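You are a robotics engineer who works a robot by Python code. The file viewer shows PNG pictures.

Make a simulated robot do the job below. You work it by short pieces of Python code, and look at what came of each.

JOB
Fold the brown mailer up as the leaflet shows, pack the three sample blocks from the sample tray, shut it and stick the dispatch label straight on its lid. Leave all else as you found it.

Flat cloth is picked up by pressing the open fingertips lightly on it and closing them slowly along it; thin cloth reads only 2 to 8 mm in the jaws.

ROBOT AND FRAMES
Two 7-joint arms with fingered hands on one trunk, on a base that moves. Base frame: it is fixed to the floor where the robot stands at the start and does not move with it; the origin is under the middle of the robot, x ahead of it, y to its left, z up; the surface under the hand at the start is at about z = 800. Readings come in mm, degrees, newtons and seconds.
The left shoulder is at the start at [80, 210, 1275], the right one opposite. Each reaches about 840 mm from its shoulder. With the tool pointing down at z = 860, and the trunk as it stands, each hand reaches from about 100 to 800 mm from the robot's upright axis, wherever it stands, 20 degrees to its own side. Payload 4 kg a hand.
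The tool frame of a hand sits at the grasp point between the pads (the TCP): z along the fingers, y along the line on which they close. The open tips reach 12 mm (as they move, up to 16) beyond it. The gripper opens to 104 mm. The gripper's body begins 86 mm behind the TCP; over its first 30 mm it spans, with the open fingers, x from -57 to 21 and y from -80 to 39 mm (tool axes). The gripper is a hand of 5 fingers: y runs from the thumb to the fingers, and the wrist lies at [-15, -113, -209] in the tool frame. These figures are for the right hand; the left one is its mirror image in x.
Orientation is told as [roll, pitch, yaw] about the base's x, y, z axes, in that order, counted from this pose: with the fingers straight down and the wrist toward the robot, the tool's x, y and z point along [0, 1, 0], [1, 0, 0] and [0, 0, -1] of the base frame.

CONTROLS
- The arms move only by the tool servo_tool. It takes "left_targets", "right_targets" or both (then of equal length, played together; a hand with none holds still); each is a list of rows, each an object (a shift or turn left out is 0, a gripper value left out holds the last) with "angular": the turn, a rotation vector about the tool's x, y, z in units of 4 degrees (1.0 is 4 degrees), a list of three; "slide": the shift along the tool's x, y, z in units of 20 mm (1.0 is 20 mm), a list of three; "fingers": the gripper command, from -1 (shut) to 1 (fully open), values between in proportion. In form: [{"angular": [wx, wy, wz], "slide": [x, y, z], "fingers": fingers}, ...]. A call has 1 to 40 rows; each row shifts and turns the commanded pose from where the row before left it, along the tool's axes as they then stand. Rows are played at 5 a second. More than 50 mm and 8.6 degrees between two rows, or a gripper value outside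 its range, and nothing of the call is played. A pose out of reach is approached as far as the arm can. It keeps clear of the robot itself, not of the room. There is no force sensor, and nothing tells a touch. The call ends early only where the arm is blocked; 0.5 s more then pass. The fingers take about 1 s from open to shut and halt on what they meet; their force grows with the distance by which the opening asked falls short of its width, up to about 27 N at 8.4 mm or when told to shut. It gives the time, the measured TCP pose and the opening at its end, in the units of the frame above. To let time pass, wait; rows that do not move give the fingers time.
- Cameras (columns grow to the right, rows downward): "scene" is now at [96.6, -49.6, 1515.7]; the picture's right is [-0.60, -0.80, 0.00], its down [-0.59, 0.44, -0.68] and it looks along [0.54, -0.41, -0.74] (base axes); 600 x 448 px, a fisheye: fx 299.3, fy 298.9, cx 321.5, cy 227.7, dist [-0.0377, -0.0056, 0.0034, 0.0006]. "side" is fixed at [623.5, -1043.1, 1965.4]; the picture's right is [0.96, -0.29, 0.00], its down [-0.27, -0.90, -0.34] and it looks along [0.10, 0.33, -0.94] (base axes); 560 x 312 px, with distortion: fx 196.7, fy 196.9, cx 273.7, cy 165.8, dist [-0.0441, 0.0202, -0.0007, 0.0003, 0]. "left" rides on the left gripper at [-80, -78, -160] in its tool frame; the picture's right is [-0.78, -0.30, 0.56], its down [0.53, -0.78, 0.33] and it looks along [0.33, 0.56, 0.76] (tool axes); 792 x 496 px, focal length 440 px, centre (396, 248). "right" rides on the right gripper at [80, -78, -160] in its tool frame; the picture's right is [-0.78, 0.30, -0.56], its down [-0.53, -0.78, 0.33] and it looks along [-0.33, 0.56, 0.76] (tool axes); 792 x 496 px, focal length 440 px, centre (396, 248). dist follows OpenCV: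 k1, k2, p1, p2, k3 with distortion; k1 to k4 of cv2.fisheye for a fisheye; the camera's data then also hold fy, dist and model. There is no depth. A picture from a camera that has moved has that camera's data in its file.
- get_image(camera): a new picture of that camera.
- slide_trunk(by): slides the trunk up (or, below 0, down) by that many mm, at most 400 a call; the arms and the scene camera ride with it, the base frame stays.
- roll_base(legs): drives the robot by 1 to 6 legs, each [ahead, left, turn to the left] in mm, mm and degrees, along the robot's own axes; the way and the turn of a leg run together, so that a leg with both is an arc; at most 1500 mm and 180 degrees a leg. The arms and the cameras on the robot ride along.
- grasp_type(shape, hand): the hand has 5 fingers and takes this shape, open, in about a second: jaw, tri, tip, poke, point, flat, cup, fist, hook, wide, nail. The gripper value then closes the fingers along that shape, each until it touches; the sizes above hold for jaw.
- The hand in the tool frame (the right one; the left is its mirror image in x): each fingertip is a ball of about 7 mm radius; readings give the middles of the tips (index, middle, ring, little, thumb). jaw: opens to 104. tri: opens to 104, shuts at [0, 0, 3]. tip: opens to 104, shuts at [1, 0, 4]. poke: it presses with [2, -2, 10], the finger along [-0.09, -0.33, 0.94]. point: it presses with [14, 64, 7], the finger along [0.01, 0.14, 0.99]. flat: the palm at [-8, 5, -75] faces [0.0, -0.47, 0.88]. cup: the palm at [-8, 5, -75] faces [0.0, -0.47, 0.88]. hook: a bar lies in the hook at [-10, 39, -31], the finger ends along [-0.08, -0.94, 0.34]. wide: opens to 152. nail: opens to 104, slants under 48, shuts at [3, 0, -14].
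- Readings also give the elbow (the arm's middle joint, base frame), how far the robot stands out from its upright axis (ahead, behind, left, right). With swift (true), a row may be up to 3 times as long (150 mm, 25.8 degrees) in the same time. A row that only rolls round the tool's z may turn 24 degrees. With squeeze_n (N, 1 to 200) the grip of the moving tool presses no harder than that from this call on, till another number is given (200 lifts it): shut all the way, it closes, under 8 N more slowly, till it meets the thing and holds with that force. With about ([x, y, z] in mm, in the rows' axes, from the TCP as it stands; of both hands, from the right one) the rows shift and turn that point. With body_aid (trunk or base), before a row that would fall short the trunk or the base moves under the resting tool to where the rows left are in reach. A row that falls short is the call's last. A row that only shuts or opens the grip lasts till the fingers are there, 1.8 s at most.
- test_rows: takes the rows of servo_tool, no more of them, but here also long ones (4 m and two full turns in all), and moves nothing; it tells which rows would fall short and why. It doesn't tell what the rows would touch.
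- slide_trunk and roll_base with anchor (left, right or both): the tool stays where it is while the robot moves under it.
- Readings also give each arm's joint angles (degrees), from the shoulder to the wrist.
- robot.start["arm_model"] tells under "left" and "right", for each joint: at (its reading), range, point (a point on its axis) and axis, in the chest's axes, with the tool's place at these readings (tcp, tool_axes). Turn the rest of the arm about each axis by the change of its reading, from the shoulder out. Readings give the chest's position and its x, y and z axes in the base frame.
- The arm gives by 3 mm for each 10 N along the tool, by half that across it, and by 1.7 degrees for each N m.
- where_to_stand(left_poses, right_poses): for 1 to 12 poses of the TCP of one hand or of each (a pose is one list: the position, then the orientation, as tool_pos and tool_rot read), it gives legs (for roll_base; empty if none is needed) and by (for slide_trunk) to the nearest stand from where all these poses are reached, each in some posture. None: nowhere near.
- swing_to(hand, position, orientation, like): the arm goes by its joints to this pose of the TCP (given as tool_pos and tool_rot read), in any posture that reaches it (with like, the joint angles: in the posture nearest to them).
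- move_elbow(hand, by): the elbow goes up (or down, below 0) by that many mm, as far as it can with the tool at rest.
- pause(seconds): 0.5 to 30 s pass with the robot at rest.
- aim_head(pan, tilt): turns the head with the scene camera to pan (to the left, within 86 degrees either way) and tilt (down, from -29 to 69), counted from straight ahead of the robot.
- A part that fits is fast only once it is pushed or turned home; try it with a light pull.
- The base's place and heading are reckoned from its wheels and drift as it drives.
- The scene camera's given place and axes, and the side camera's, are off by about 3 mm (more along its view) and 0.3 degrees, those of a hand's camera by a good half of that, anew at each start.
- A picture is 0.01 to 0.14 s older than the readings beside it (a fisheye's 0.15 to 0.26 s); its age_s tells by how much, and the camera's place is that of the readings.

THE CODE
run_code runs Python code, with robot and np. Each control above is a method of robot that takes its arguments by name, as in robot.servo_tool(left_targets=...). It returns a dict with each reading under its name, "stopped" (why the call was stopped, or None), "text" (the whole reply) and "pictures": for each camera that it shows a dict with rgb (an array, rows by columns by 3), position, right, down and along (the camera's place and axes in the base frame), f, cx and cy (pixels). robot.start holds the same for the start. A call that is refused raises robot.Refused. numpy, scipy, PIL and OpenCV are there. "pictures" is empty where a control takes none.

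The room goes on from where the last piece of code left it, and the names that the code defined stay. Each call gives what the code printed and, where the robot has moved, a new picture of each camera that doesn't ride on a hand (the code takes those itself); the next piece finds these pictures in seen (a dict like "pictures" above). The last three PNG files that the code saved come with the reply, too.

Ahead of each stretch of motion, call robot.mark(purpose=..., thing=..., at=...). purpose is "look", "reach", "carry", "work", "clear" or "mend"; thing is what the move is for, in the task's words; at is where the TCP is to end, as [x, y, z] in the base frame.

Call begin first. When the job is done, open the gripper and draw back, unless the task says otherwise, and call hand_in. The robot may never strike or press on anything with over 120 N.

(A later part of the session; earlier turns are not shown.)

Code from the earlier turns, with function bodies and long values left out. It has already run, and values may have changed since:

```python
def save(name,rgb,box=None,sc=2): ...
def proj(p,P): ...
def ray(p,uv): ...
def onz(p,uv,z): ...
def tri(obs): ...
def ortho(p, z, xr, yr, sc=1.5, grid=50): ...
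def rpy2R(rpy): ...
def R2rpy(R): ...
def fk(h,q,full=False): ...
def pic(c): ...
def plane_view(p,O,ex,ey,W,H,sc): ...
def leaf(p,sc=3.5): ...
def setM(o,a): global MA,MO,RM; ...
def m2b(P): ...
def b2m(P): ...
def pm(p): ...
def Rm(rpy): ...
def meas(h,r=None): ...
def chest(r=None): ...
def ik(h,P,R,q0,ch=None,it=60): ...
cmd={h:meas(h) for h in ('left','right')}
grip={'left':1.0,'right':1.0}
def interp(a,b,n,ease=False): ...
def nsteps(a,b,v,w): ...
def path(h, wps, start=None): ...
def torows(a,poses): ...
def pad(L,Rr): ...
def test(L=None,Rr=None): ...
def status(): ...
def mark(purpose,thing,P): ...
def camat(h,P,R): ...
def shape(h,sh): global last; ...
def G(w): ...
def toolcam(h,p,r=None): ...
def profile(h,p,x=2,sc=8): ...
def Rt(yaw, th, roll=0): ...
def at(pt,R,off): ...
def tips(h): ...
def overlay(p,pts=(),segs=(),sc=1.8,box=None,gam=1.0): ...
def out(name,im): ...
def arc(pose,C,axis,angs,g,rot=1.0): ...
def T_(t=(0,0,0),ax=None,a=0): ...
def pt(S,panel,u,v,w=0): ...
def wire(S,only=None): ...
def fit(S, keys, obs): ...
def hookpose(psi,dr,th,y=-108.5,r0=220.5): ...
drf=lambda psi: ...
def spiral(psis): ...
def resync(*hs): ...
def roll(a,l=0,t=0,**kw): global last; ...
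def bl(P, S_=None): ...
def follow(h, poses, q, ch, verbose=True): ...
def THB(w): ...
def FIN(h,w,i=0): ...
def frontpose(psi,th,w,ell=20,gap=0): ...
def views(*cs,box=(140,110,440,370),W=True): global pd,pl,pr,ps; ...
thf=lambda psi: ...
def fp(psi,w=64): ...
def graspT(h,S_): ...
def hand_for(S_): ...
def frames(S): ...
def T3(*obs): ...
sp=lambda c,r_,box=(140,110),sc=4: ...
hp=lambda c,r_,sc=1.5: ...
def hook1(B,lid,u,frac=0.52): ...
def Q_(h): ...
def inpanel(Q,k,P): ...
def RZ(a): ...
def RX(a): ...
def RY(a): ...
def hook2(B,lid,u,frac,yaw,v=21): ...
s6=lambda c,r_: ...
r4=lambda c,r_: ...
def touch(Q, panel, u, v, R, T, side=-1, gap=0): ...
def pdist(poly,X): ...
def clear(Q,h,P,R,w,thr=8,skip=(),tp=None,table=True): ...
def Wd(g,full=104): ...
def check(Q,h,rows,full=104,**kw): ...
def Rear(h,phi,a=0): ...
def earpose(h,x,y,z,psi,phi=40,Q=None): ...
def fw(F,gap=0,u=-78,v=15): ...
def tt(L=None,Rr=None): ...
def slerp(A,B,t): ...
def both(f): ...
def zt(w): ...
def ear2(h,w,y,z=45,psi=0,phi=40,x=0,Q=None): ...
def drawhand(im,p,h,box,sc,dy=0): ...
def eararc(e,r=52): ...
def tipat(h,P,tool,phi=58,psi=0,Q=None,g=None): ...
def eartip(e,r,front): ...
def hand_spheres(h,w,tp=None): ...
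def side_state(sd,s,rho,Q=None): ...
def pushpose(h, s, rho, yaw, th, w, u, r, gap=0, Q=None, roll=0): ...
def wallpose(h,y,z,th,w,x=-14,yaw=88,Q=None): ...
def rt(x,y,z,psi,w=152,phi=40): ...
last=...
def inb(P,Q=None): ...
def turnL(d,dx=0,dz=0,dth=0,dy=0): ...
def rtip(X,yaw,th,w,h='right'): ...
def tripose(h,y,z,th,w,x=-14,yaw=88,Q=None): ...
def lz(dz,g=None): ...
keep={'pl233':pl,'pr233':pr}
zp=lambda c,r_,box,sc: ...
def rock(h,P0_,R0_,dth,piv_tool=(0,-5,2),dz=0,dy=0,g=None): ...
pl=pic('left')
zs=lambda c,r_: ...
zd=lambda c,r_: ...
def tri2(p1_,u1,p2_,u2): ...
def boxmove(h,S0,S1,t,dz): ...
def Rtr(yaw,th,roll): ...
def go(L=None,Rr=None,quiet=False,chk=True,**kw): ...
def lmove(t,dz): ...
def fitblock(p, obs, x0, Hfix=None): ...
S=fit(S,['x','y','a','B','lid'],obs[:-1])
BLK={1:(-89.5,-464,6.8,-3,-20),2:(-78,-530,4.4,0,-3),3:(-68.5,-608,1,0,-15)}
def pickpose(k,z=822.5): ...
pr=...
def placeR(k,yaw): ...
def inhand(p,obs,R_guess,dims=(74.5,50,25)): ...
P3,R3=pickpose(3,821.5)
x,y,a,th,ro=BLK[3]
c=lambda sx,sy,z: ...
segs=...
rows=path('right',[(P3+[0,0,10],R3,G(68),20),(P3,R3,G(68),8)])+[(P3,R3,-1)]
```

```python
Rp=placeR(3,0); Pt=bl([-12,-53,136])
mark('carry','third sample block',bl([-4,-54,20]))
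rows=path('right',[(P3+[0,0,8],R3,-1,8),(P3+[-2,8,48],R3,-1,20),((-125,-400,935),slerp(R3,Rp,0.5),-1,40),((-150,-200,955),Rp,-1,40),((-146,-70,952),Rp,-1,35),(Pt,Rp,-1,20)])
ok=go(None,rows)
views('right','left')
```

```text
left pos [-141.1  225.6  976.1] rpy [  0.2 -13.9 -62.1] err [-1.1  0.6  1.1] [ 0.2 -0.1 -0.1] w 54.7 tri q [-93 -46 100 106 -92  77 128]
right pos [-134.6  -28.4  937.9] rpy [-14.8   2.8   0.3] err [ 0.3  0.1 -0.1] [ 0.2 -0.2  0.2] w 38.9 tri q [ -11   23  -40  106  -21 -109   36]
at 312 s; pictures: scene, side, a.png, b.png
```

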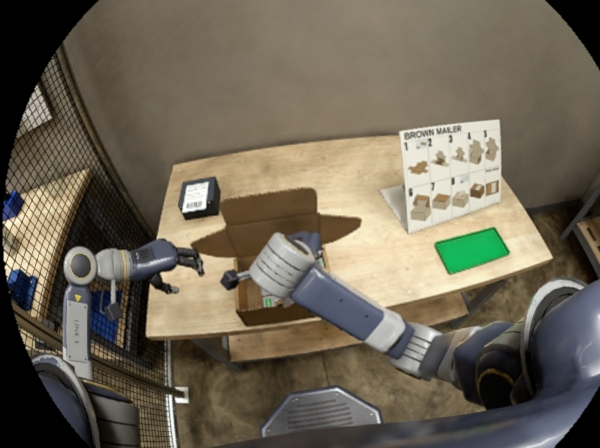

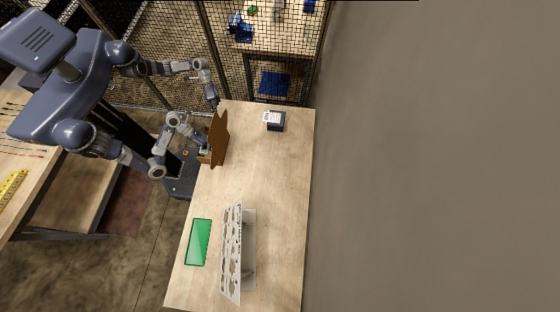

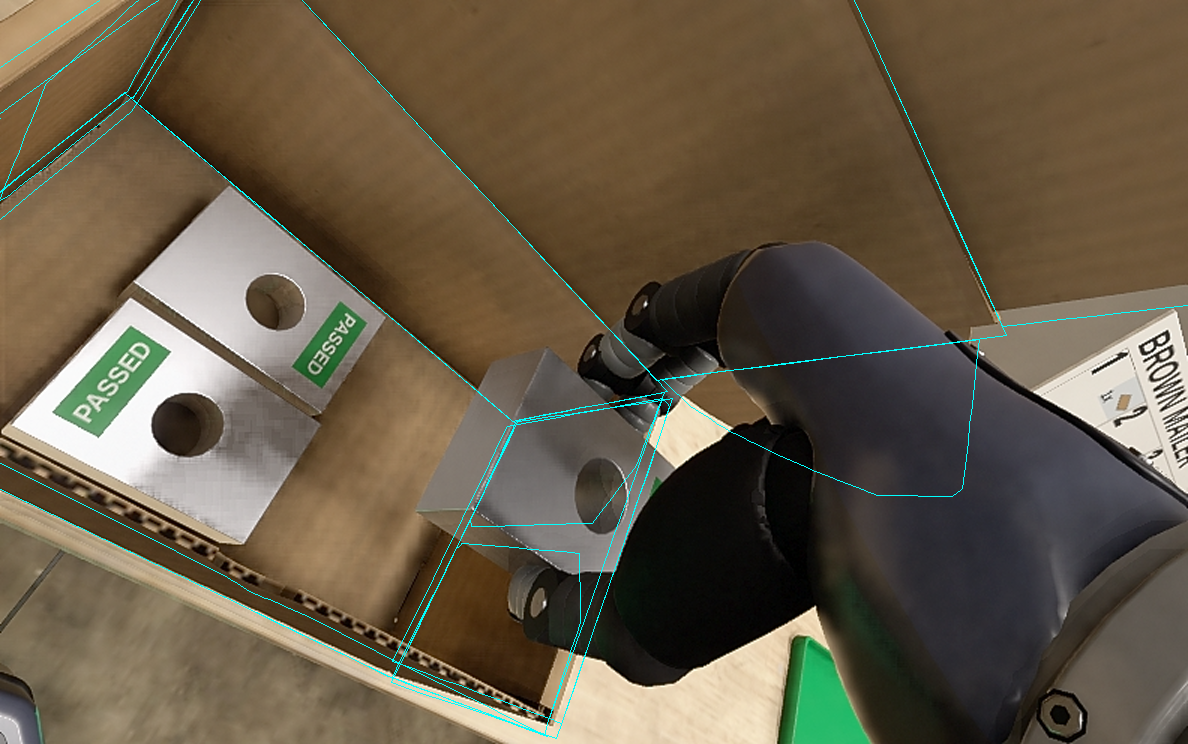

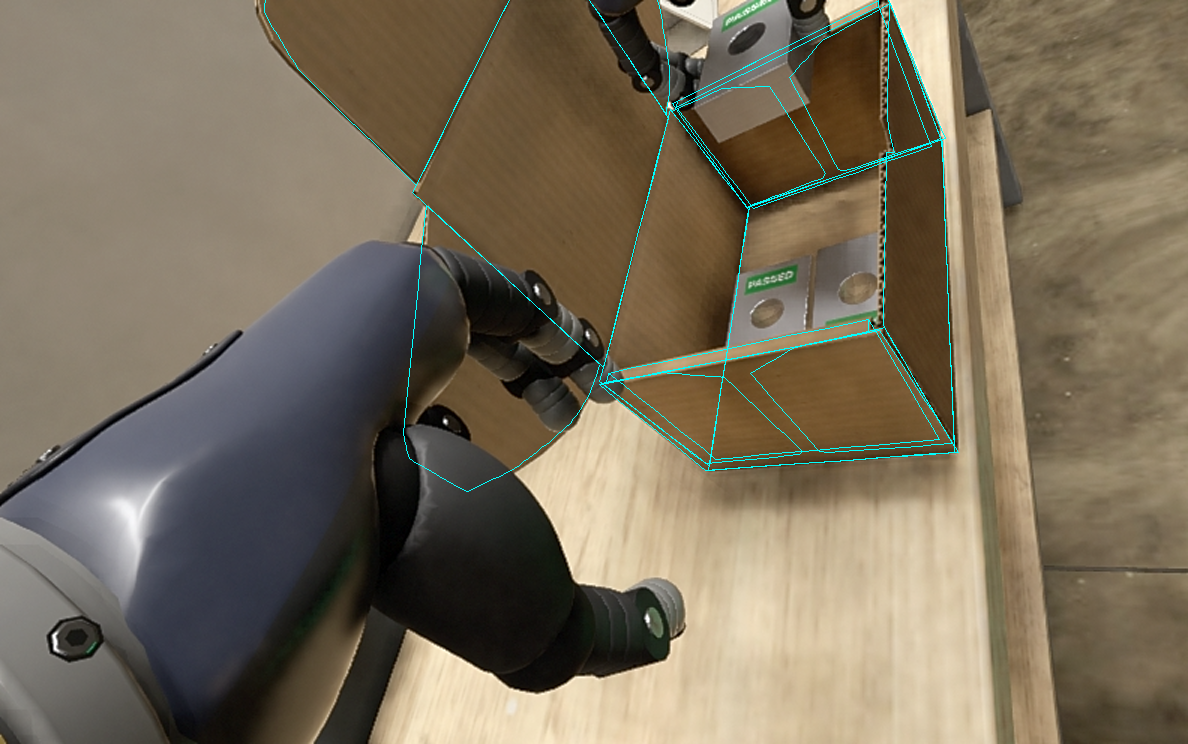

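```python
obs=[((-1,1,1),hp(473,509)),((1,1,1),hp(546,348)),((-1,1,-1),hp(417,510)),((1,1,-1),hp(494,362))]
dC,C=inhand(pr,obs,np.eye(3),dims=np.array((50,74.5,25)))
print(C.round(1))
for px in [(385,316),(319,414),(321,425),(243,543),(134,283),(229,186)]:
    print(px,inb(onz(pm(pr),hp(*px),802+1.5+25)).round(1))
print(tips('right'))
```

```text
centre-TCP [ 2.  -2.4 -7.4] rot [-0.8 -0.2  1.4] lowest -20.5 res [-0.5  0.   0.6 -0.1  0.5 -0.1 -0.7  0.2]
[[-22.1 -40.4 -19.4]
 [-22.2 -40.    5.6]
 [-23.9  34.1 -20.5]
 [-24.   34.4   4.5]
 [ 27.9 -39.1 -19.2]
 [ 27.8 -38.8   5.8]
 [ 26.1  35.3 -20.3]
 [ 26.   35.7   4.7]]
(385, 316) [[50.9 -9.4 26.5]]
(319, 414) [[ 0.6 -9.6 26.5]]
(321, 425) [[ -2.5 -12.6  26.5]]
(243, 543) [[-51.1 -12.9  26.5]]
(134, 283) [[ 1.1 63.6 26.5]]
(229, 186) [[50.4 63.7 26.5]]
[[-106.59467273  -21.18745472  930.82202218]
 [-106.69357328  -38.03647506  935.18444493]
 [-136.22036712  -36.11110054 1007.22020951]
 [-136.62818589  -46.47263103 1016.19642084]
 [-164.4312823   -29.3562678   936.76904558]]
at 312 s; pictures: none, as the robot has not moved
```

```python
Rq=placeR(3,-1.0)
Pd=bl([-6,-52,1.5+20.3-1.2])
rows=path('right',[(bl([-8,-52,75]),Rq,-1,22),(bl([-6,-52,34]),Rq,-1,14),(Pd,Rq,-1,6)])
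for P,R,g in rows: print(inb(P).round(),clear(S,'right',P,R,45,thr=12,skip=('base',)))
print(clear(S,'right',Pd,Rq,60,thr=12,skip=('base',)))
print(tt(None,rows))
```

```text
[[-11. -53. 116.]] {}
[[ -9. -52.  95.]] {'tR': ('little', 10), 'rR': ('little', 10)}
[[ -8. -52.  75.]] {'eBR': ('little', 7), 'sR': ('little', 9), 'tR': ('little', 4), 'rR': ('little', 3)}
[[ -7. -52.  61.]] {'eBR': ('little', 6), 'sR': ('little', 9), 'tR': ('little', 6), 'rR': ('little', 3)}
[[ -7. -52.  48.]] {'eBR': ('little', 6), 'sR': ('little', 9), 'tR': ('little', 8), 'rR': ('little', 3)}
[[ -6. -52.  34.]] {'eBR': ('little', 6), 'sR': ('little', 9), 'tR': ('little', 10), 'rR': ('little', 3)}
[[ -6. -52.  30.]] {'eBR': ('little', 6), 'sR': ('little', 9), 'tR': ('little', 11), 'rR': ('little', 3)}
[[ -6. -52.  25.]] {'eBR': ('little', 6), 'sR': ('little', 9), 'rR': ('little', 3)}
[[ -6. -52.  21.]] {'eBR': ('little', 6), 'sR': ('little', 9), 'rR': ('little', 3), 'table': ('index', 9)}
{'B': ('middle', 10), 'eBR': ('little', 6), 'sR': ('little', 9), 'rR': ('little', 3), 'table': ('index', 9)}
every row is in reach
at 312 s; pictures: scene, side
```

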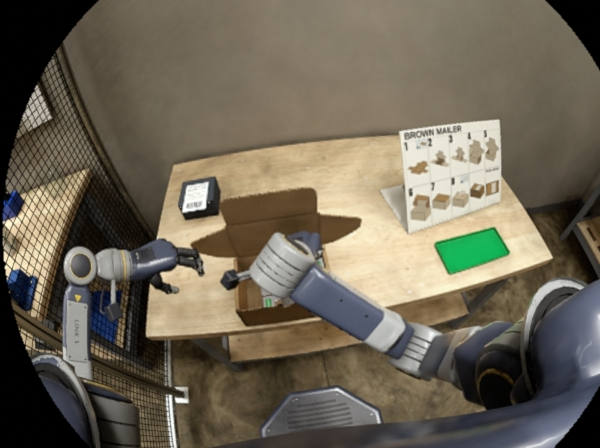

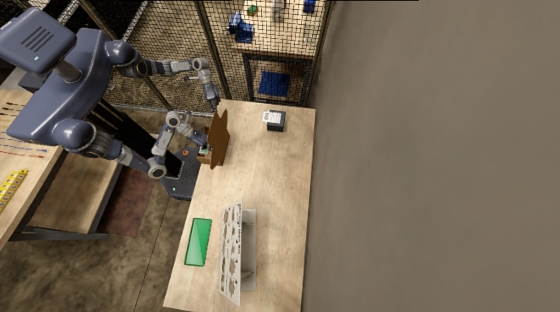

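```python
rows=path('right',[(bl([-8,-49.5,75]),Rq,-1,22),(bl([-7,-52,54]),Rq,-1,14),(bl([-6,-52,32]),Rq,-1,12),(Pd,Rq,-1,6)])
ok=go(None,rows)
views('right','left')
```

```text
left pos [-141.   225.6  976.1] rpy [  0.2 -13.9 -62.1] err [-1.   0.6  1.1] [ 0.2 -0.1 -0.1] w 54.7 tri q [-93 -46 100 106 -92  77 127]
right pos [-128.5  -26.8  822.6] rpy [-14.8   2.7  -0.7] err [0.4 0.7 0. ] [ 0.2 -0.3  0.2] w 38.8 tri q [ -9  12 -41  92 -27 -88  43]
at 314 s; pictures: scene, side, a.png, b.png
```

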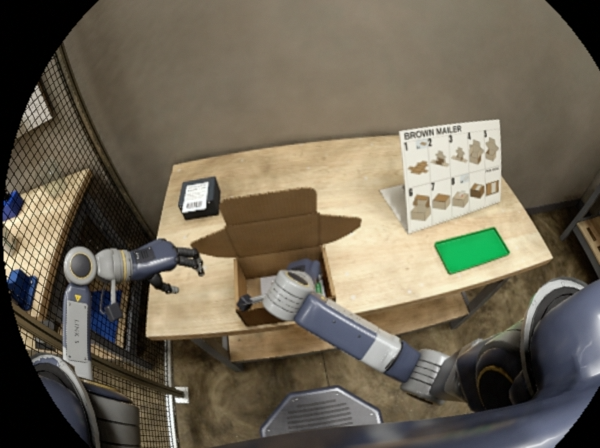

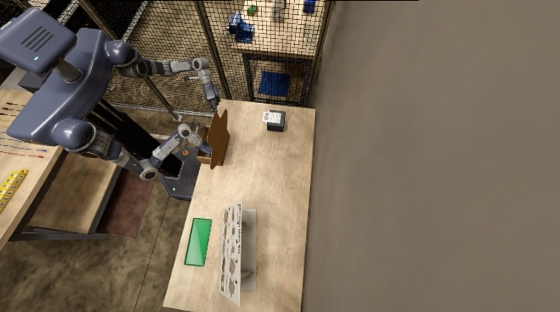

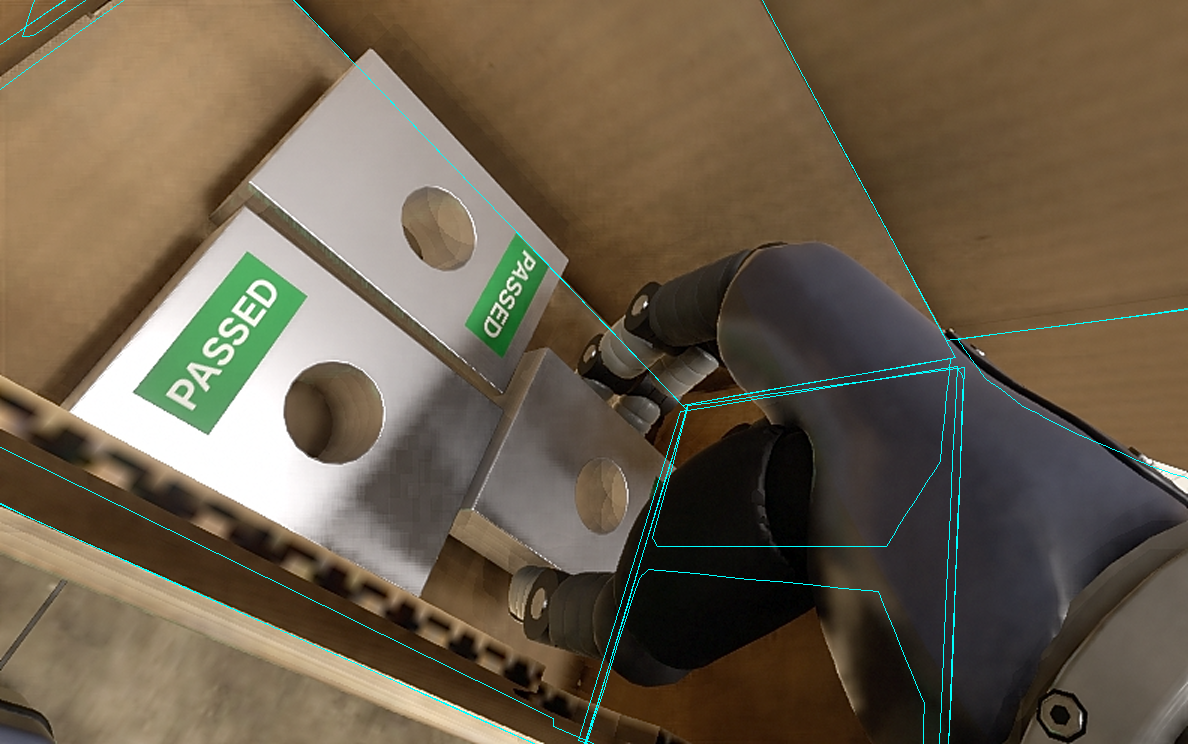

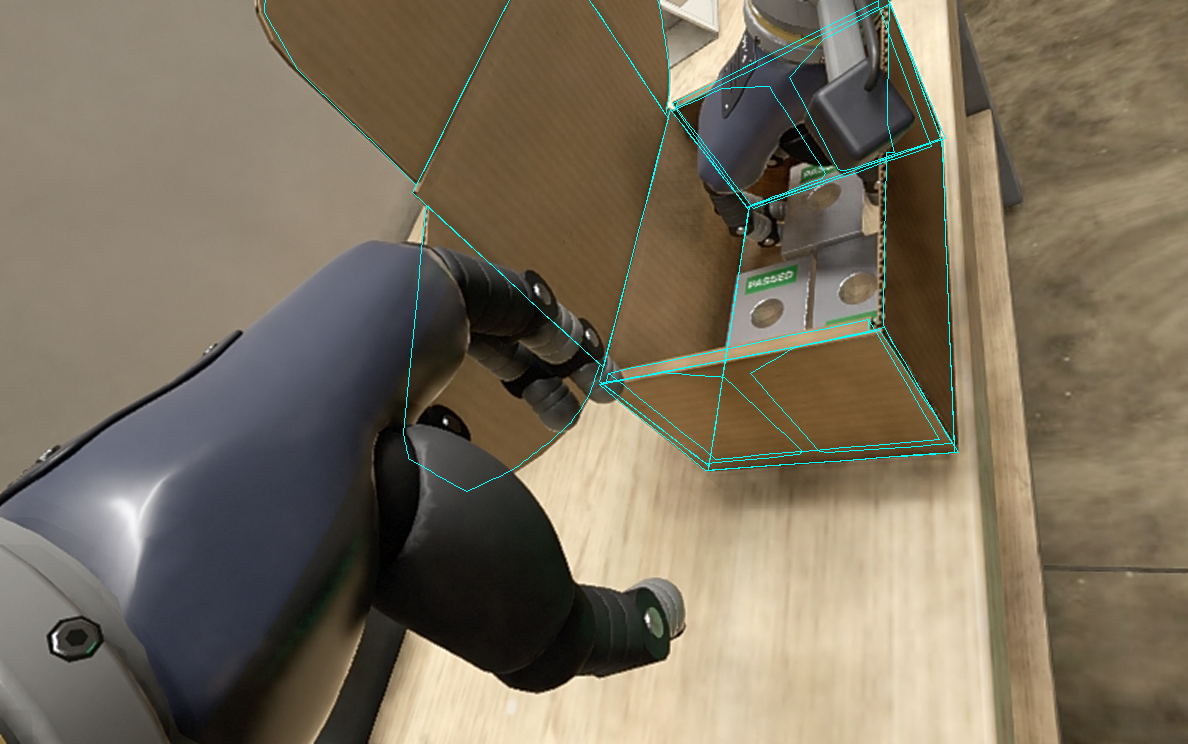

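```python
def tritp(h,w):
    m=1 if h=='right' else -1
    return np.array([[8.5*m,w/2+8,4],[-8.5*m,w/2+8,4],[-25.8*m,-7.2,-58],[-36.7*m,-7,-65],[0,-(w/2+8.5),3.3]])
def clr(Q,h,P,R,w,**k): return clear(Q,h,P,R,w,tp=tritp(h,w),**k)
def tuckpose(al,ta,th,s=67,y=-15,yaw=0):
    Q=dict(S,lid=al,tuck=ta); R=Rt(S['a']+yaw,th,0); return at(pt(Q,'tuck',s,y),R,[0,0,3.5]),R,Q
print(pt(S,'tuck',79.5,0),pt(S,'tuck',0,0),pt(S,'tuck',0,50),pt(S,'tuck',0,0,10))
keyT=[(5,2,20),(12,8,28),(17,20,38),(17,35,48),(15,55,60),(12,75,72),(8,95,82),(5,112,90)]
P0,Rr0,_=tuckpose(*keyT[0])
up=[(Pd,Rq,G(60),20,2),(bl([-7,-50,60]),Rq,G(60),20),(bl([-16,-48,135]),Rq,G(56),30),(bl([-25,-30,250]),Rt(0,10,-5),G(50),45),(bl([-5,-18,335]),Rr0,G(46),40),(P0-Rr0[:,2]*32,Rr0,G(44),25)]
rows=path('right',up)
for P,R,g in rows: print(inb(P).round(),clr(S,'right',P,R,Wd(g),thr=10,skip=('base',)))
rows2=path('right',[(P0,Rr0,G(30),12)]+[(*tuckpose(*k)[:2],-1,14) for k in keyT[1:]],start=rows[-1])
print(tt(None,rows),tt(None,rows+rows2))
for k in keyT:
    P,R,Q=tuckpose(*k); print(k,P.round(),clr(Q,'right',P,R,3,thr=10))
```

```text
[ -66.45003161   24.56351475 1113.96461485] [ -59.58352841   24.5759498  1034.76170468] [ -59.67407689   74.57586781 1034.76170468] [ -69.54614228   24.55790778 1033.89799217]
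[[ -6. -52.  21.]] {'table': ('index', 8)}
[[ -6. -52.  21.]] {'B': ('middle', 9), 'table': ('index', 8)}
[[ -6. -51.  40.]] {}
[[ -7. -50.  60.]] {}
[[-10. -49.  85.]] {}
[[-13. -49. 110.]] {}
[[-16. -48. 135.]] {}
[[-19. -42. 173.]] {}
[[-22. -36. 212.]] {}
[[-25. -30. 250.]] {}
[[-18. -26. 278.]] {}
[[-12. -22. 307.]] {}
[[ -5. -18. 335.]] {}
[[ 12. -17. 334.]] {}
[[ 29. -16. 334.]] {}
[[ 45. -15. 333.]] {}
every row is in reach every row is in reach
(5, 2, 20) [ -67.   10. 1105.] {'tuck': ('index', 1)}
(12, 8, 28) [ -98.   10. 1100.] {'tuck': ('index', 1)}
(17, 20, 38) [-127.    9. 1088.] {'tuck': ('index', 2)}
(17, 35, 48) [-140.    9. 1076.] {'tuck': ('index', 1)}
(15, 55, 60) [-147.    9. 1058.] {'tuck': ('index', 1)}
(12, 75, 72) [-145.    9. 1040.] {'tuck': ('index', 1)}
(8, 95, 82) [-136.    9. 1022.] {'tuck': ('thumb', 1)}
(5, 112, 90) [-124.    9. 1006.] {'tuck': ('thumb', 0)}
at 314 s; pictures: scene, side
```

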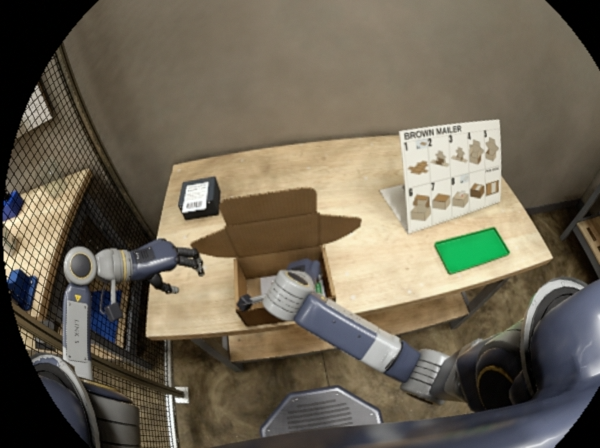

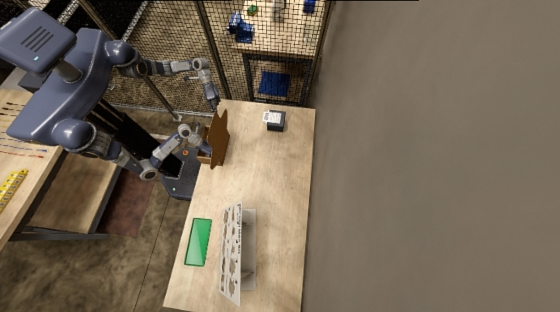

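```python
mark('clear','third sample block',bl([-16,-48,135]))
r1=path('right',up[:3])
ok=go(None,r1,quiet=True)
if ok:
    mark('reach','tuck of the lid',P0)
    ok=go(None,path('right',up[3:]))
views('right','left','scene')
```

```text
left pos [-141.2  225.6  976.2] rpy [  0.2 -13.9 -62.1] err [-1.2  0.6  1.2] [ 0.2 -0.1 -0.1] w 54.7 tri q [-93 -46 100 107 -91  77 128]
right pos [ -75.9    9.3 1134.6] rpy [ -0.1 -20.3   0. ] err [ 1.6 -0.2 -0.3] [-0.1 -0.3 -0.1] w 44.4 tri q [ -37   41   -8  114  -33 -106   22]
at 319 s; pictures: scene, side, a.png, b.png, c.png
```

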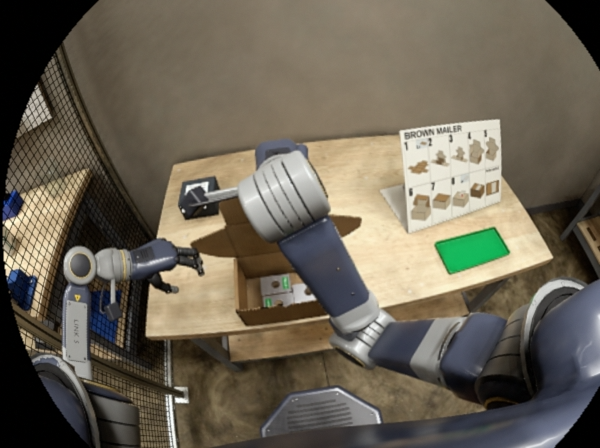

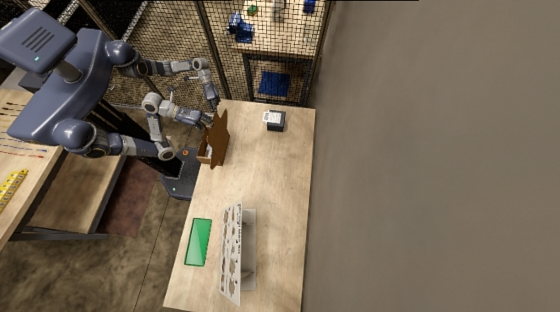

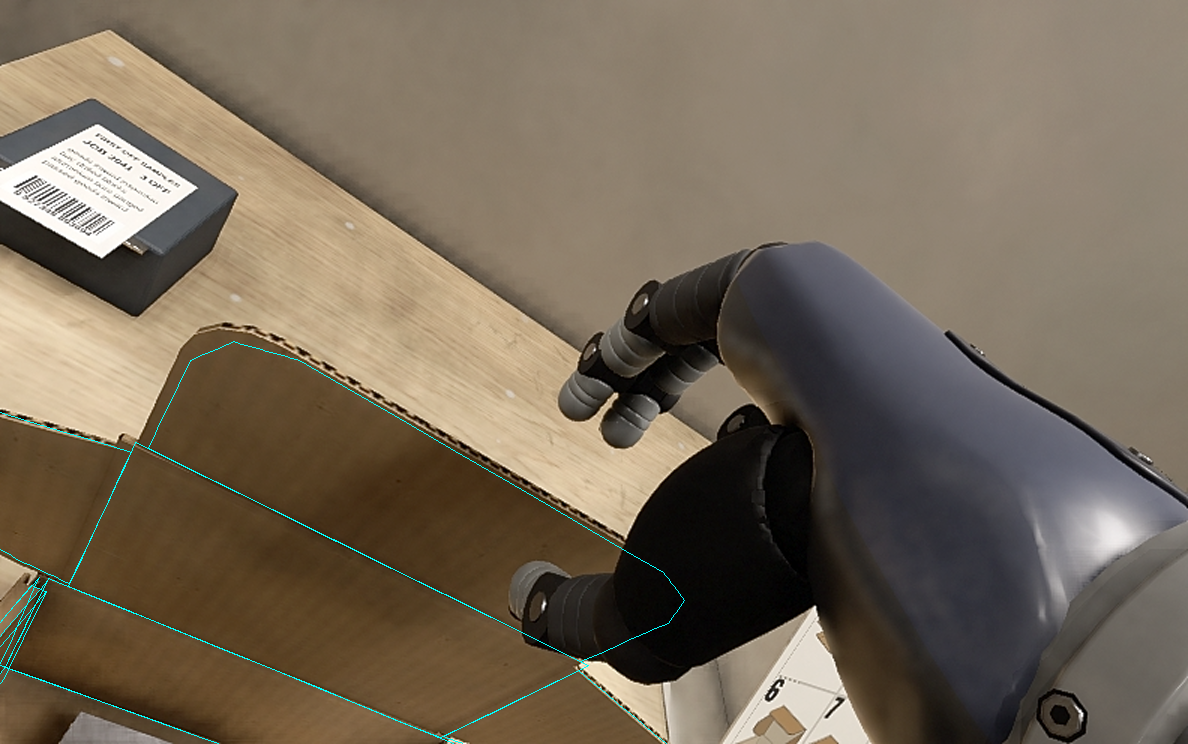

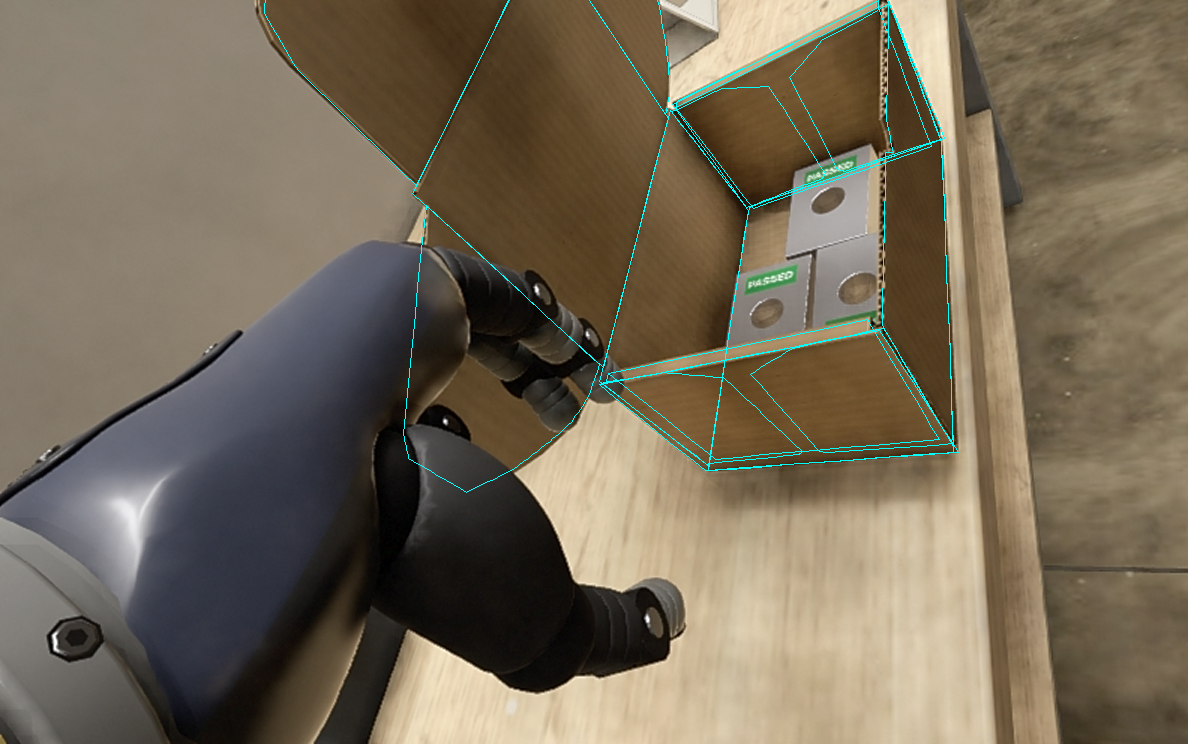

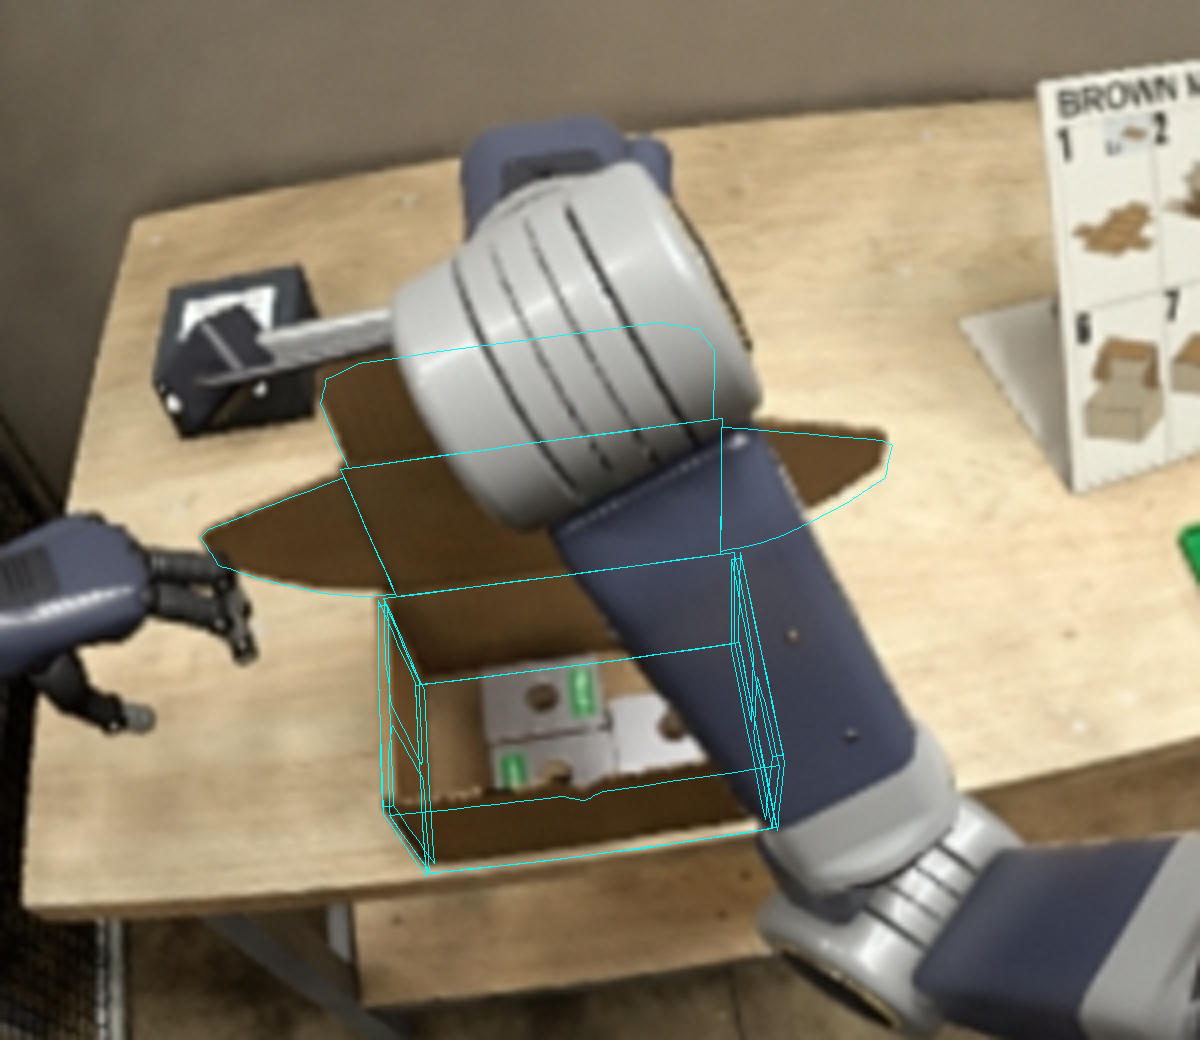

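```python
keep['lab_r1']=pr
P0c=P0+[0.5,0,0]
rows=path('right',[(P0c-Rr0[:,2]*10,Rr0,G(30),14),(P0c,Rr0,G(16),8)])+[(P0c,Rr0,-1)]
ok=go(None,rows,squeeze_n=9)
views('right')
```

```text
left pos [-141.1  225.6  976.1] rpy [  0.2 -13.9 -62.1] err [-1.1  0.6  1.1] [ 0.2 -0.1 -0.1] w 54.7 tri q [-93 -46 100 107 -91  77 128]
right pos [ -65.1    8.8 1104.5] rpy [ -0.1 -20.3   0. ] err [ 1.  -0.8 -0.3] [-0.1 -0.3 -0.1] w 0.7 tri q [ -36   36   -8  113  -32 -100   24]
at 322 s; pictures: scene, side, a.png
```

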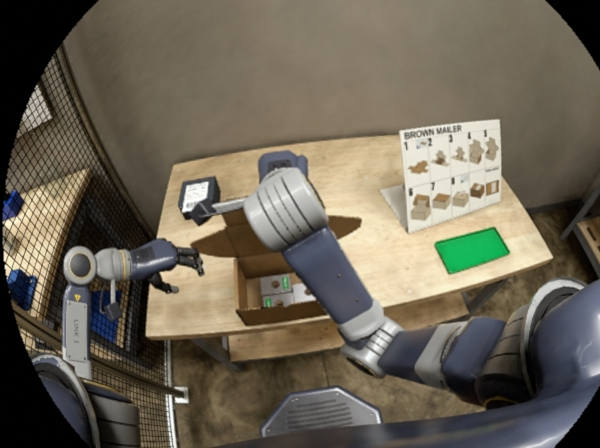

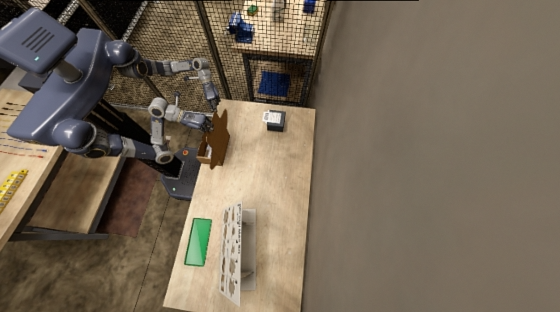

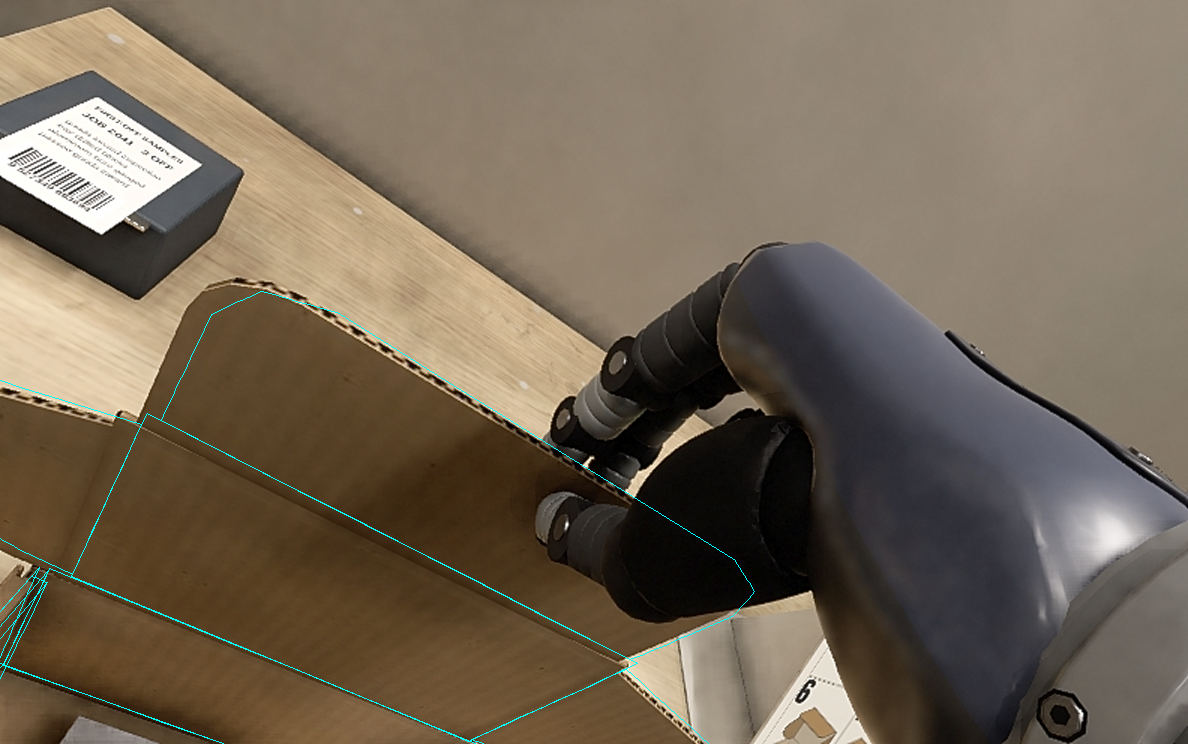

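```python
keep['lab_r2']=pr
out('a.png',overlay(pr,sc=6,box=(0,170,200,400),gam=0.7))
out('b.png',overlay(keep['lab_r1'],sc=6,box=(0,190,200,420),gam=0.7))
out('c.png',overlay(pl,sc=4,box=(150,0,450,280),gam=0.7))
```

```text
at 322 s; pictures: a.png, b.png, c.png
```

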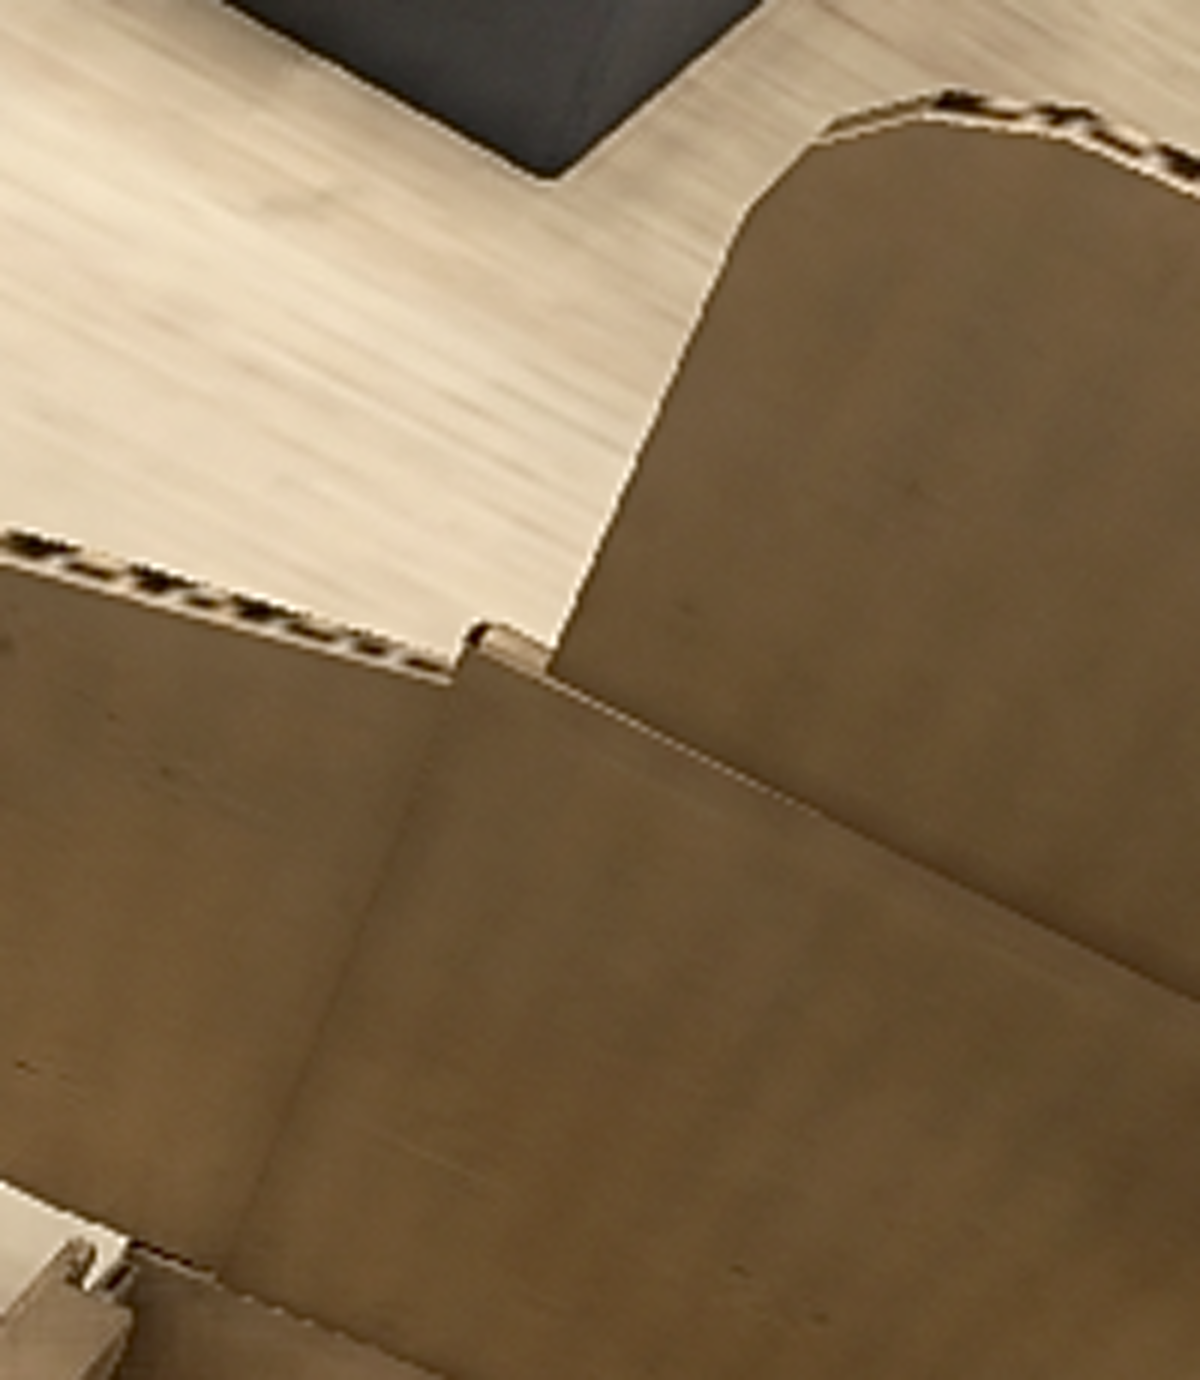

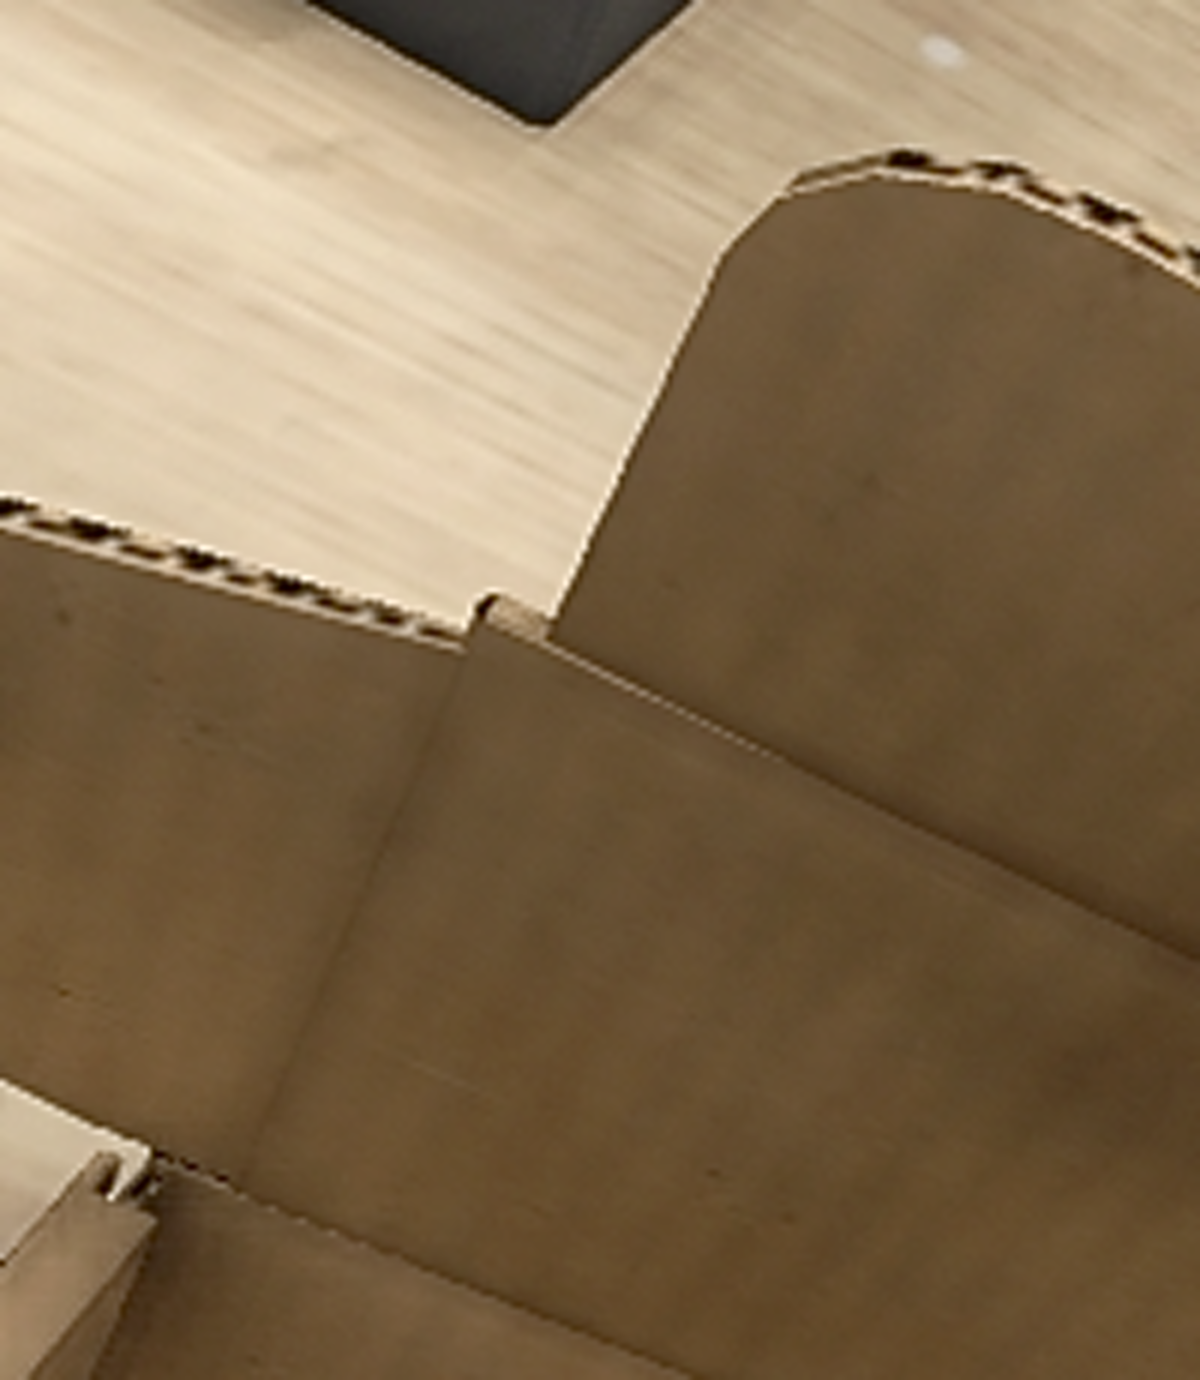

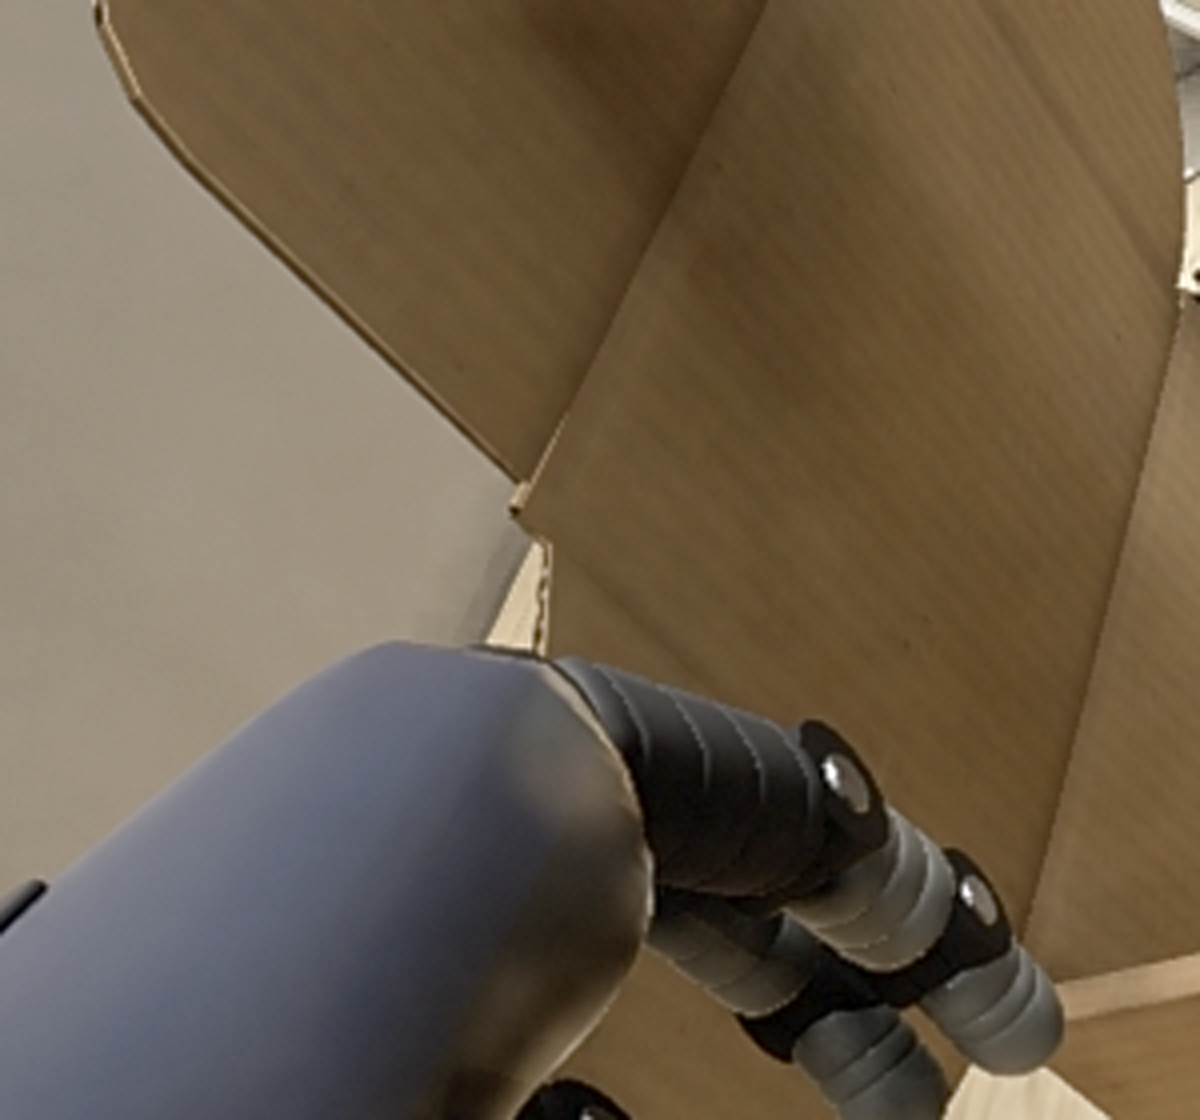

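```python
mark('work','tuck of the lid',tuckpose(*keyT[-1])[0])
rows=path('right',[(tuckpose(*k)[0]+[0,0,-1],tuckpose(*k)[1],-1,12) for k in keyT[1:6]])
ok=go(None,rows)
S.update(lid=12,tuck=75)
views('right','left','scene')
```

```text
left pos [-139.7  225.2  976.5] rpy [  0.2 -13.9 -62.1] err [0.3 0.2 1.5] [ 0.2 -0.1 -0.1] w 54.7 tri q [-93 -46 100 106 -91  77 128]
right pos [-147.3    8.9 1041.1] rpy [  1.6 -72.4  -1.3] err [-1.8 -0.5  2.2] [ 0.5 -0.4  0.1] w 0.2 tri q [ -44  -12  -19  104 -114  -64   98]
at 325 s; pictures: scene, side, a.png, b.png, c.png
```

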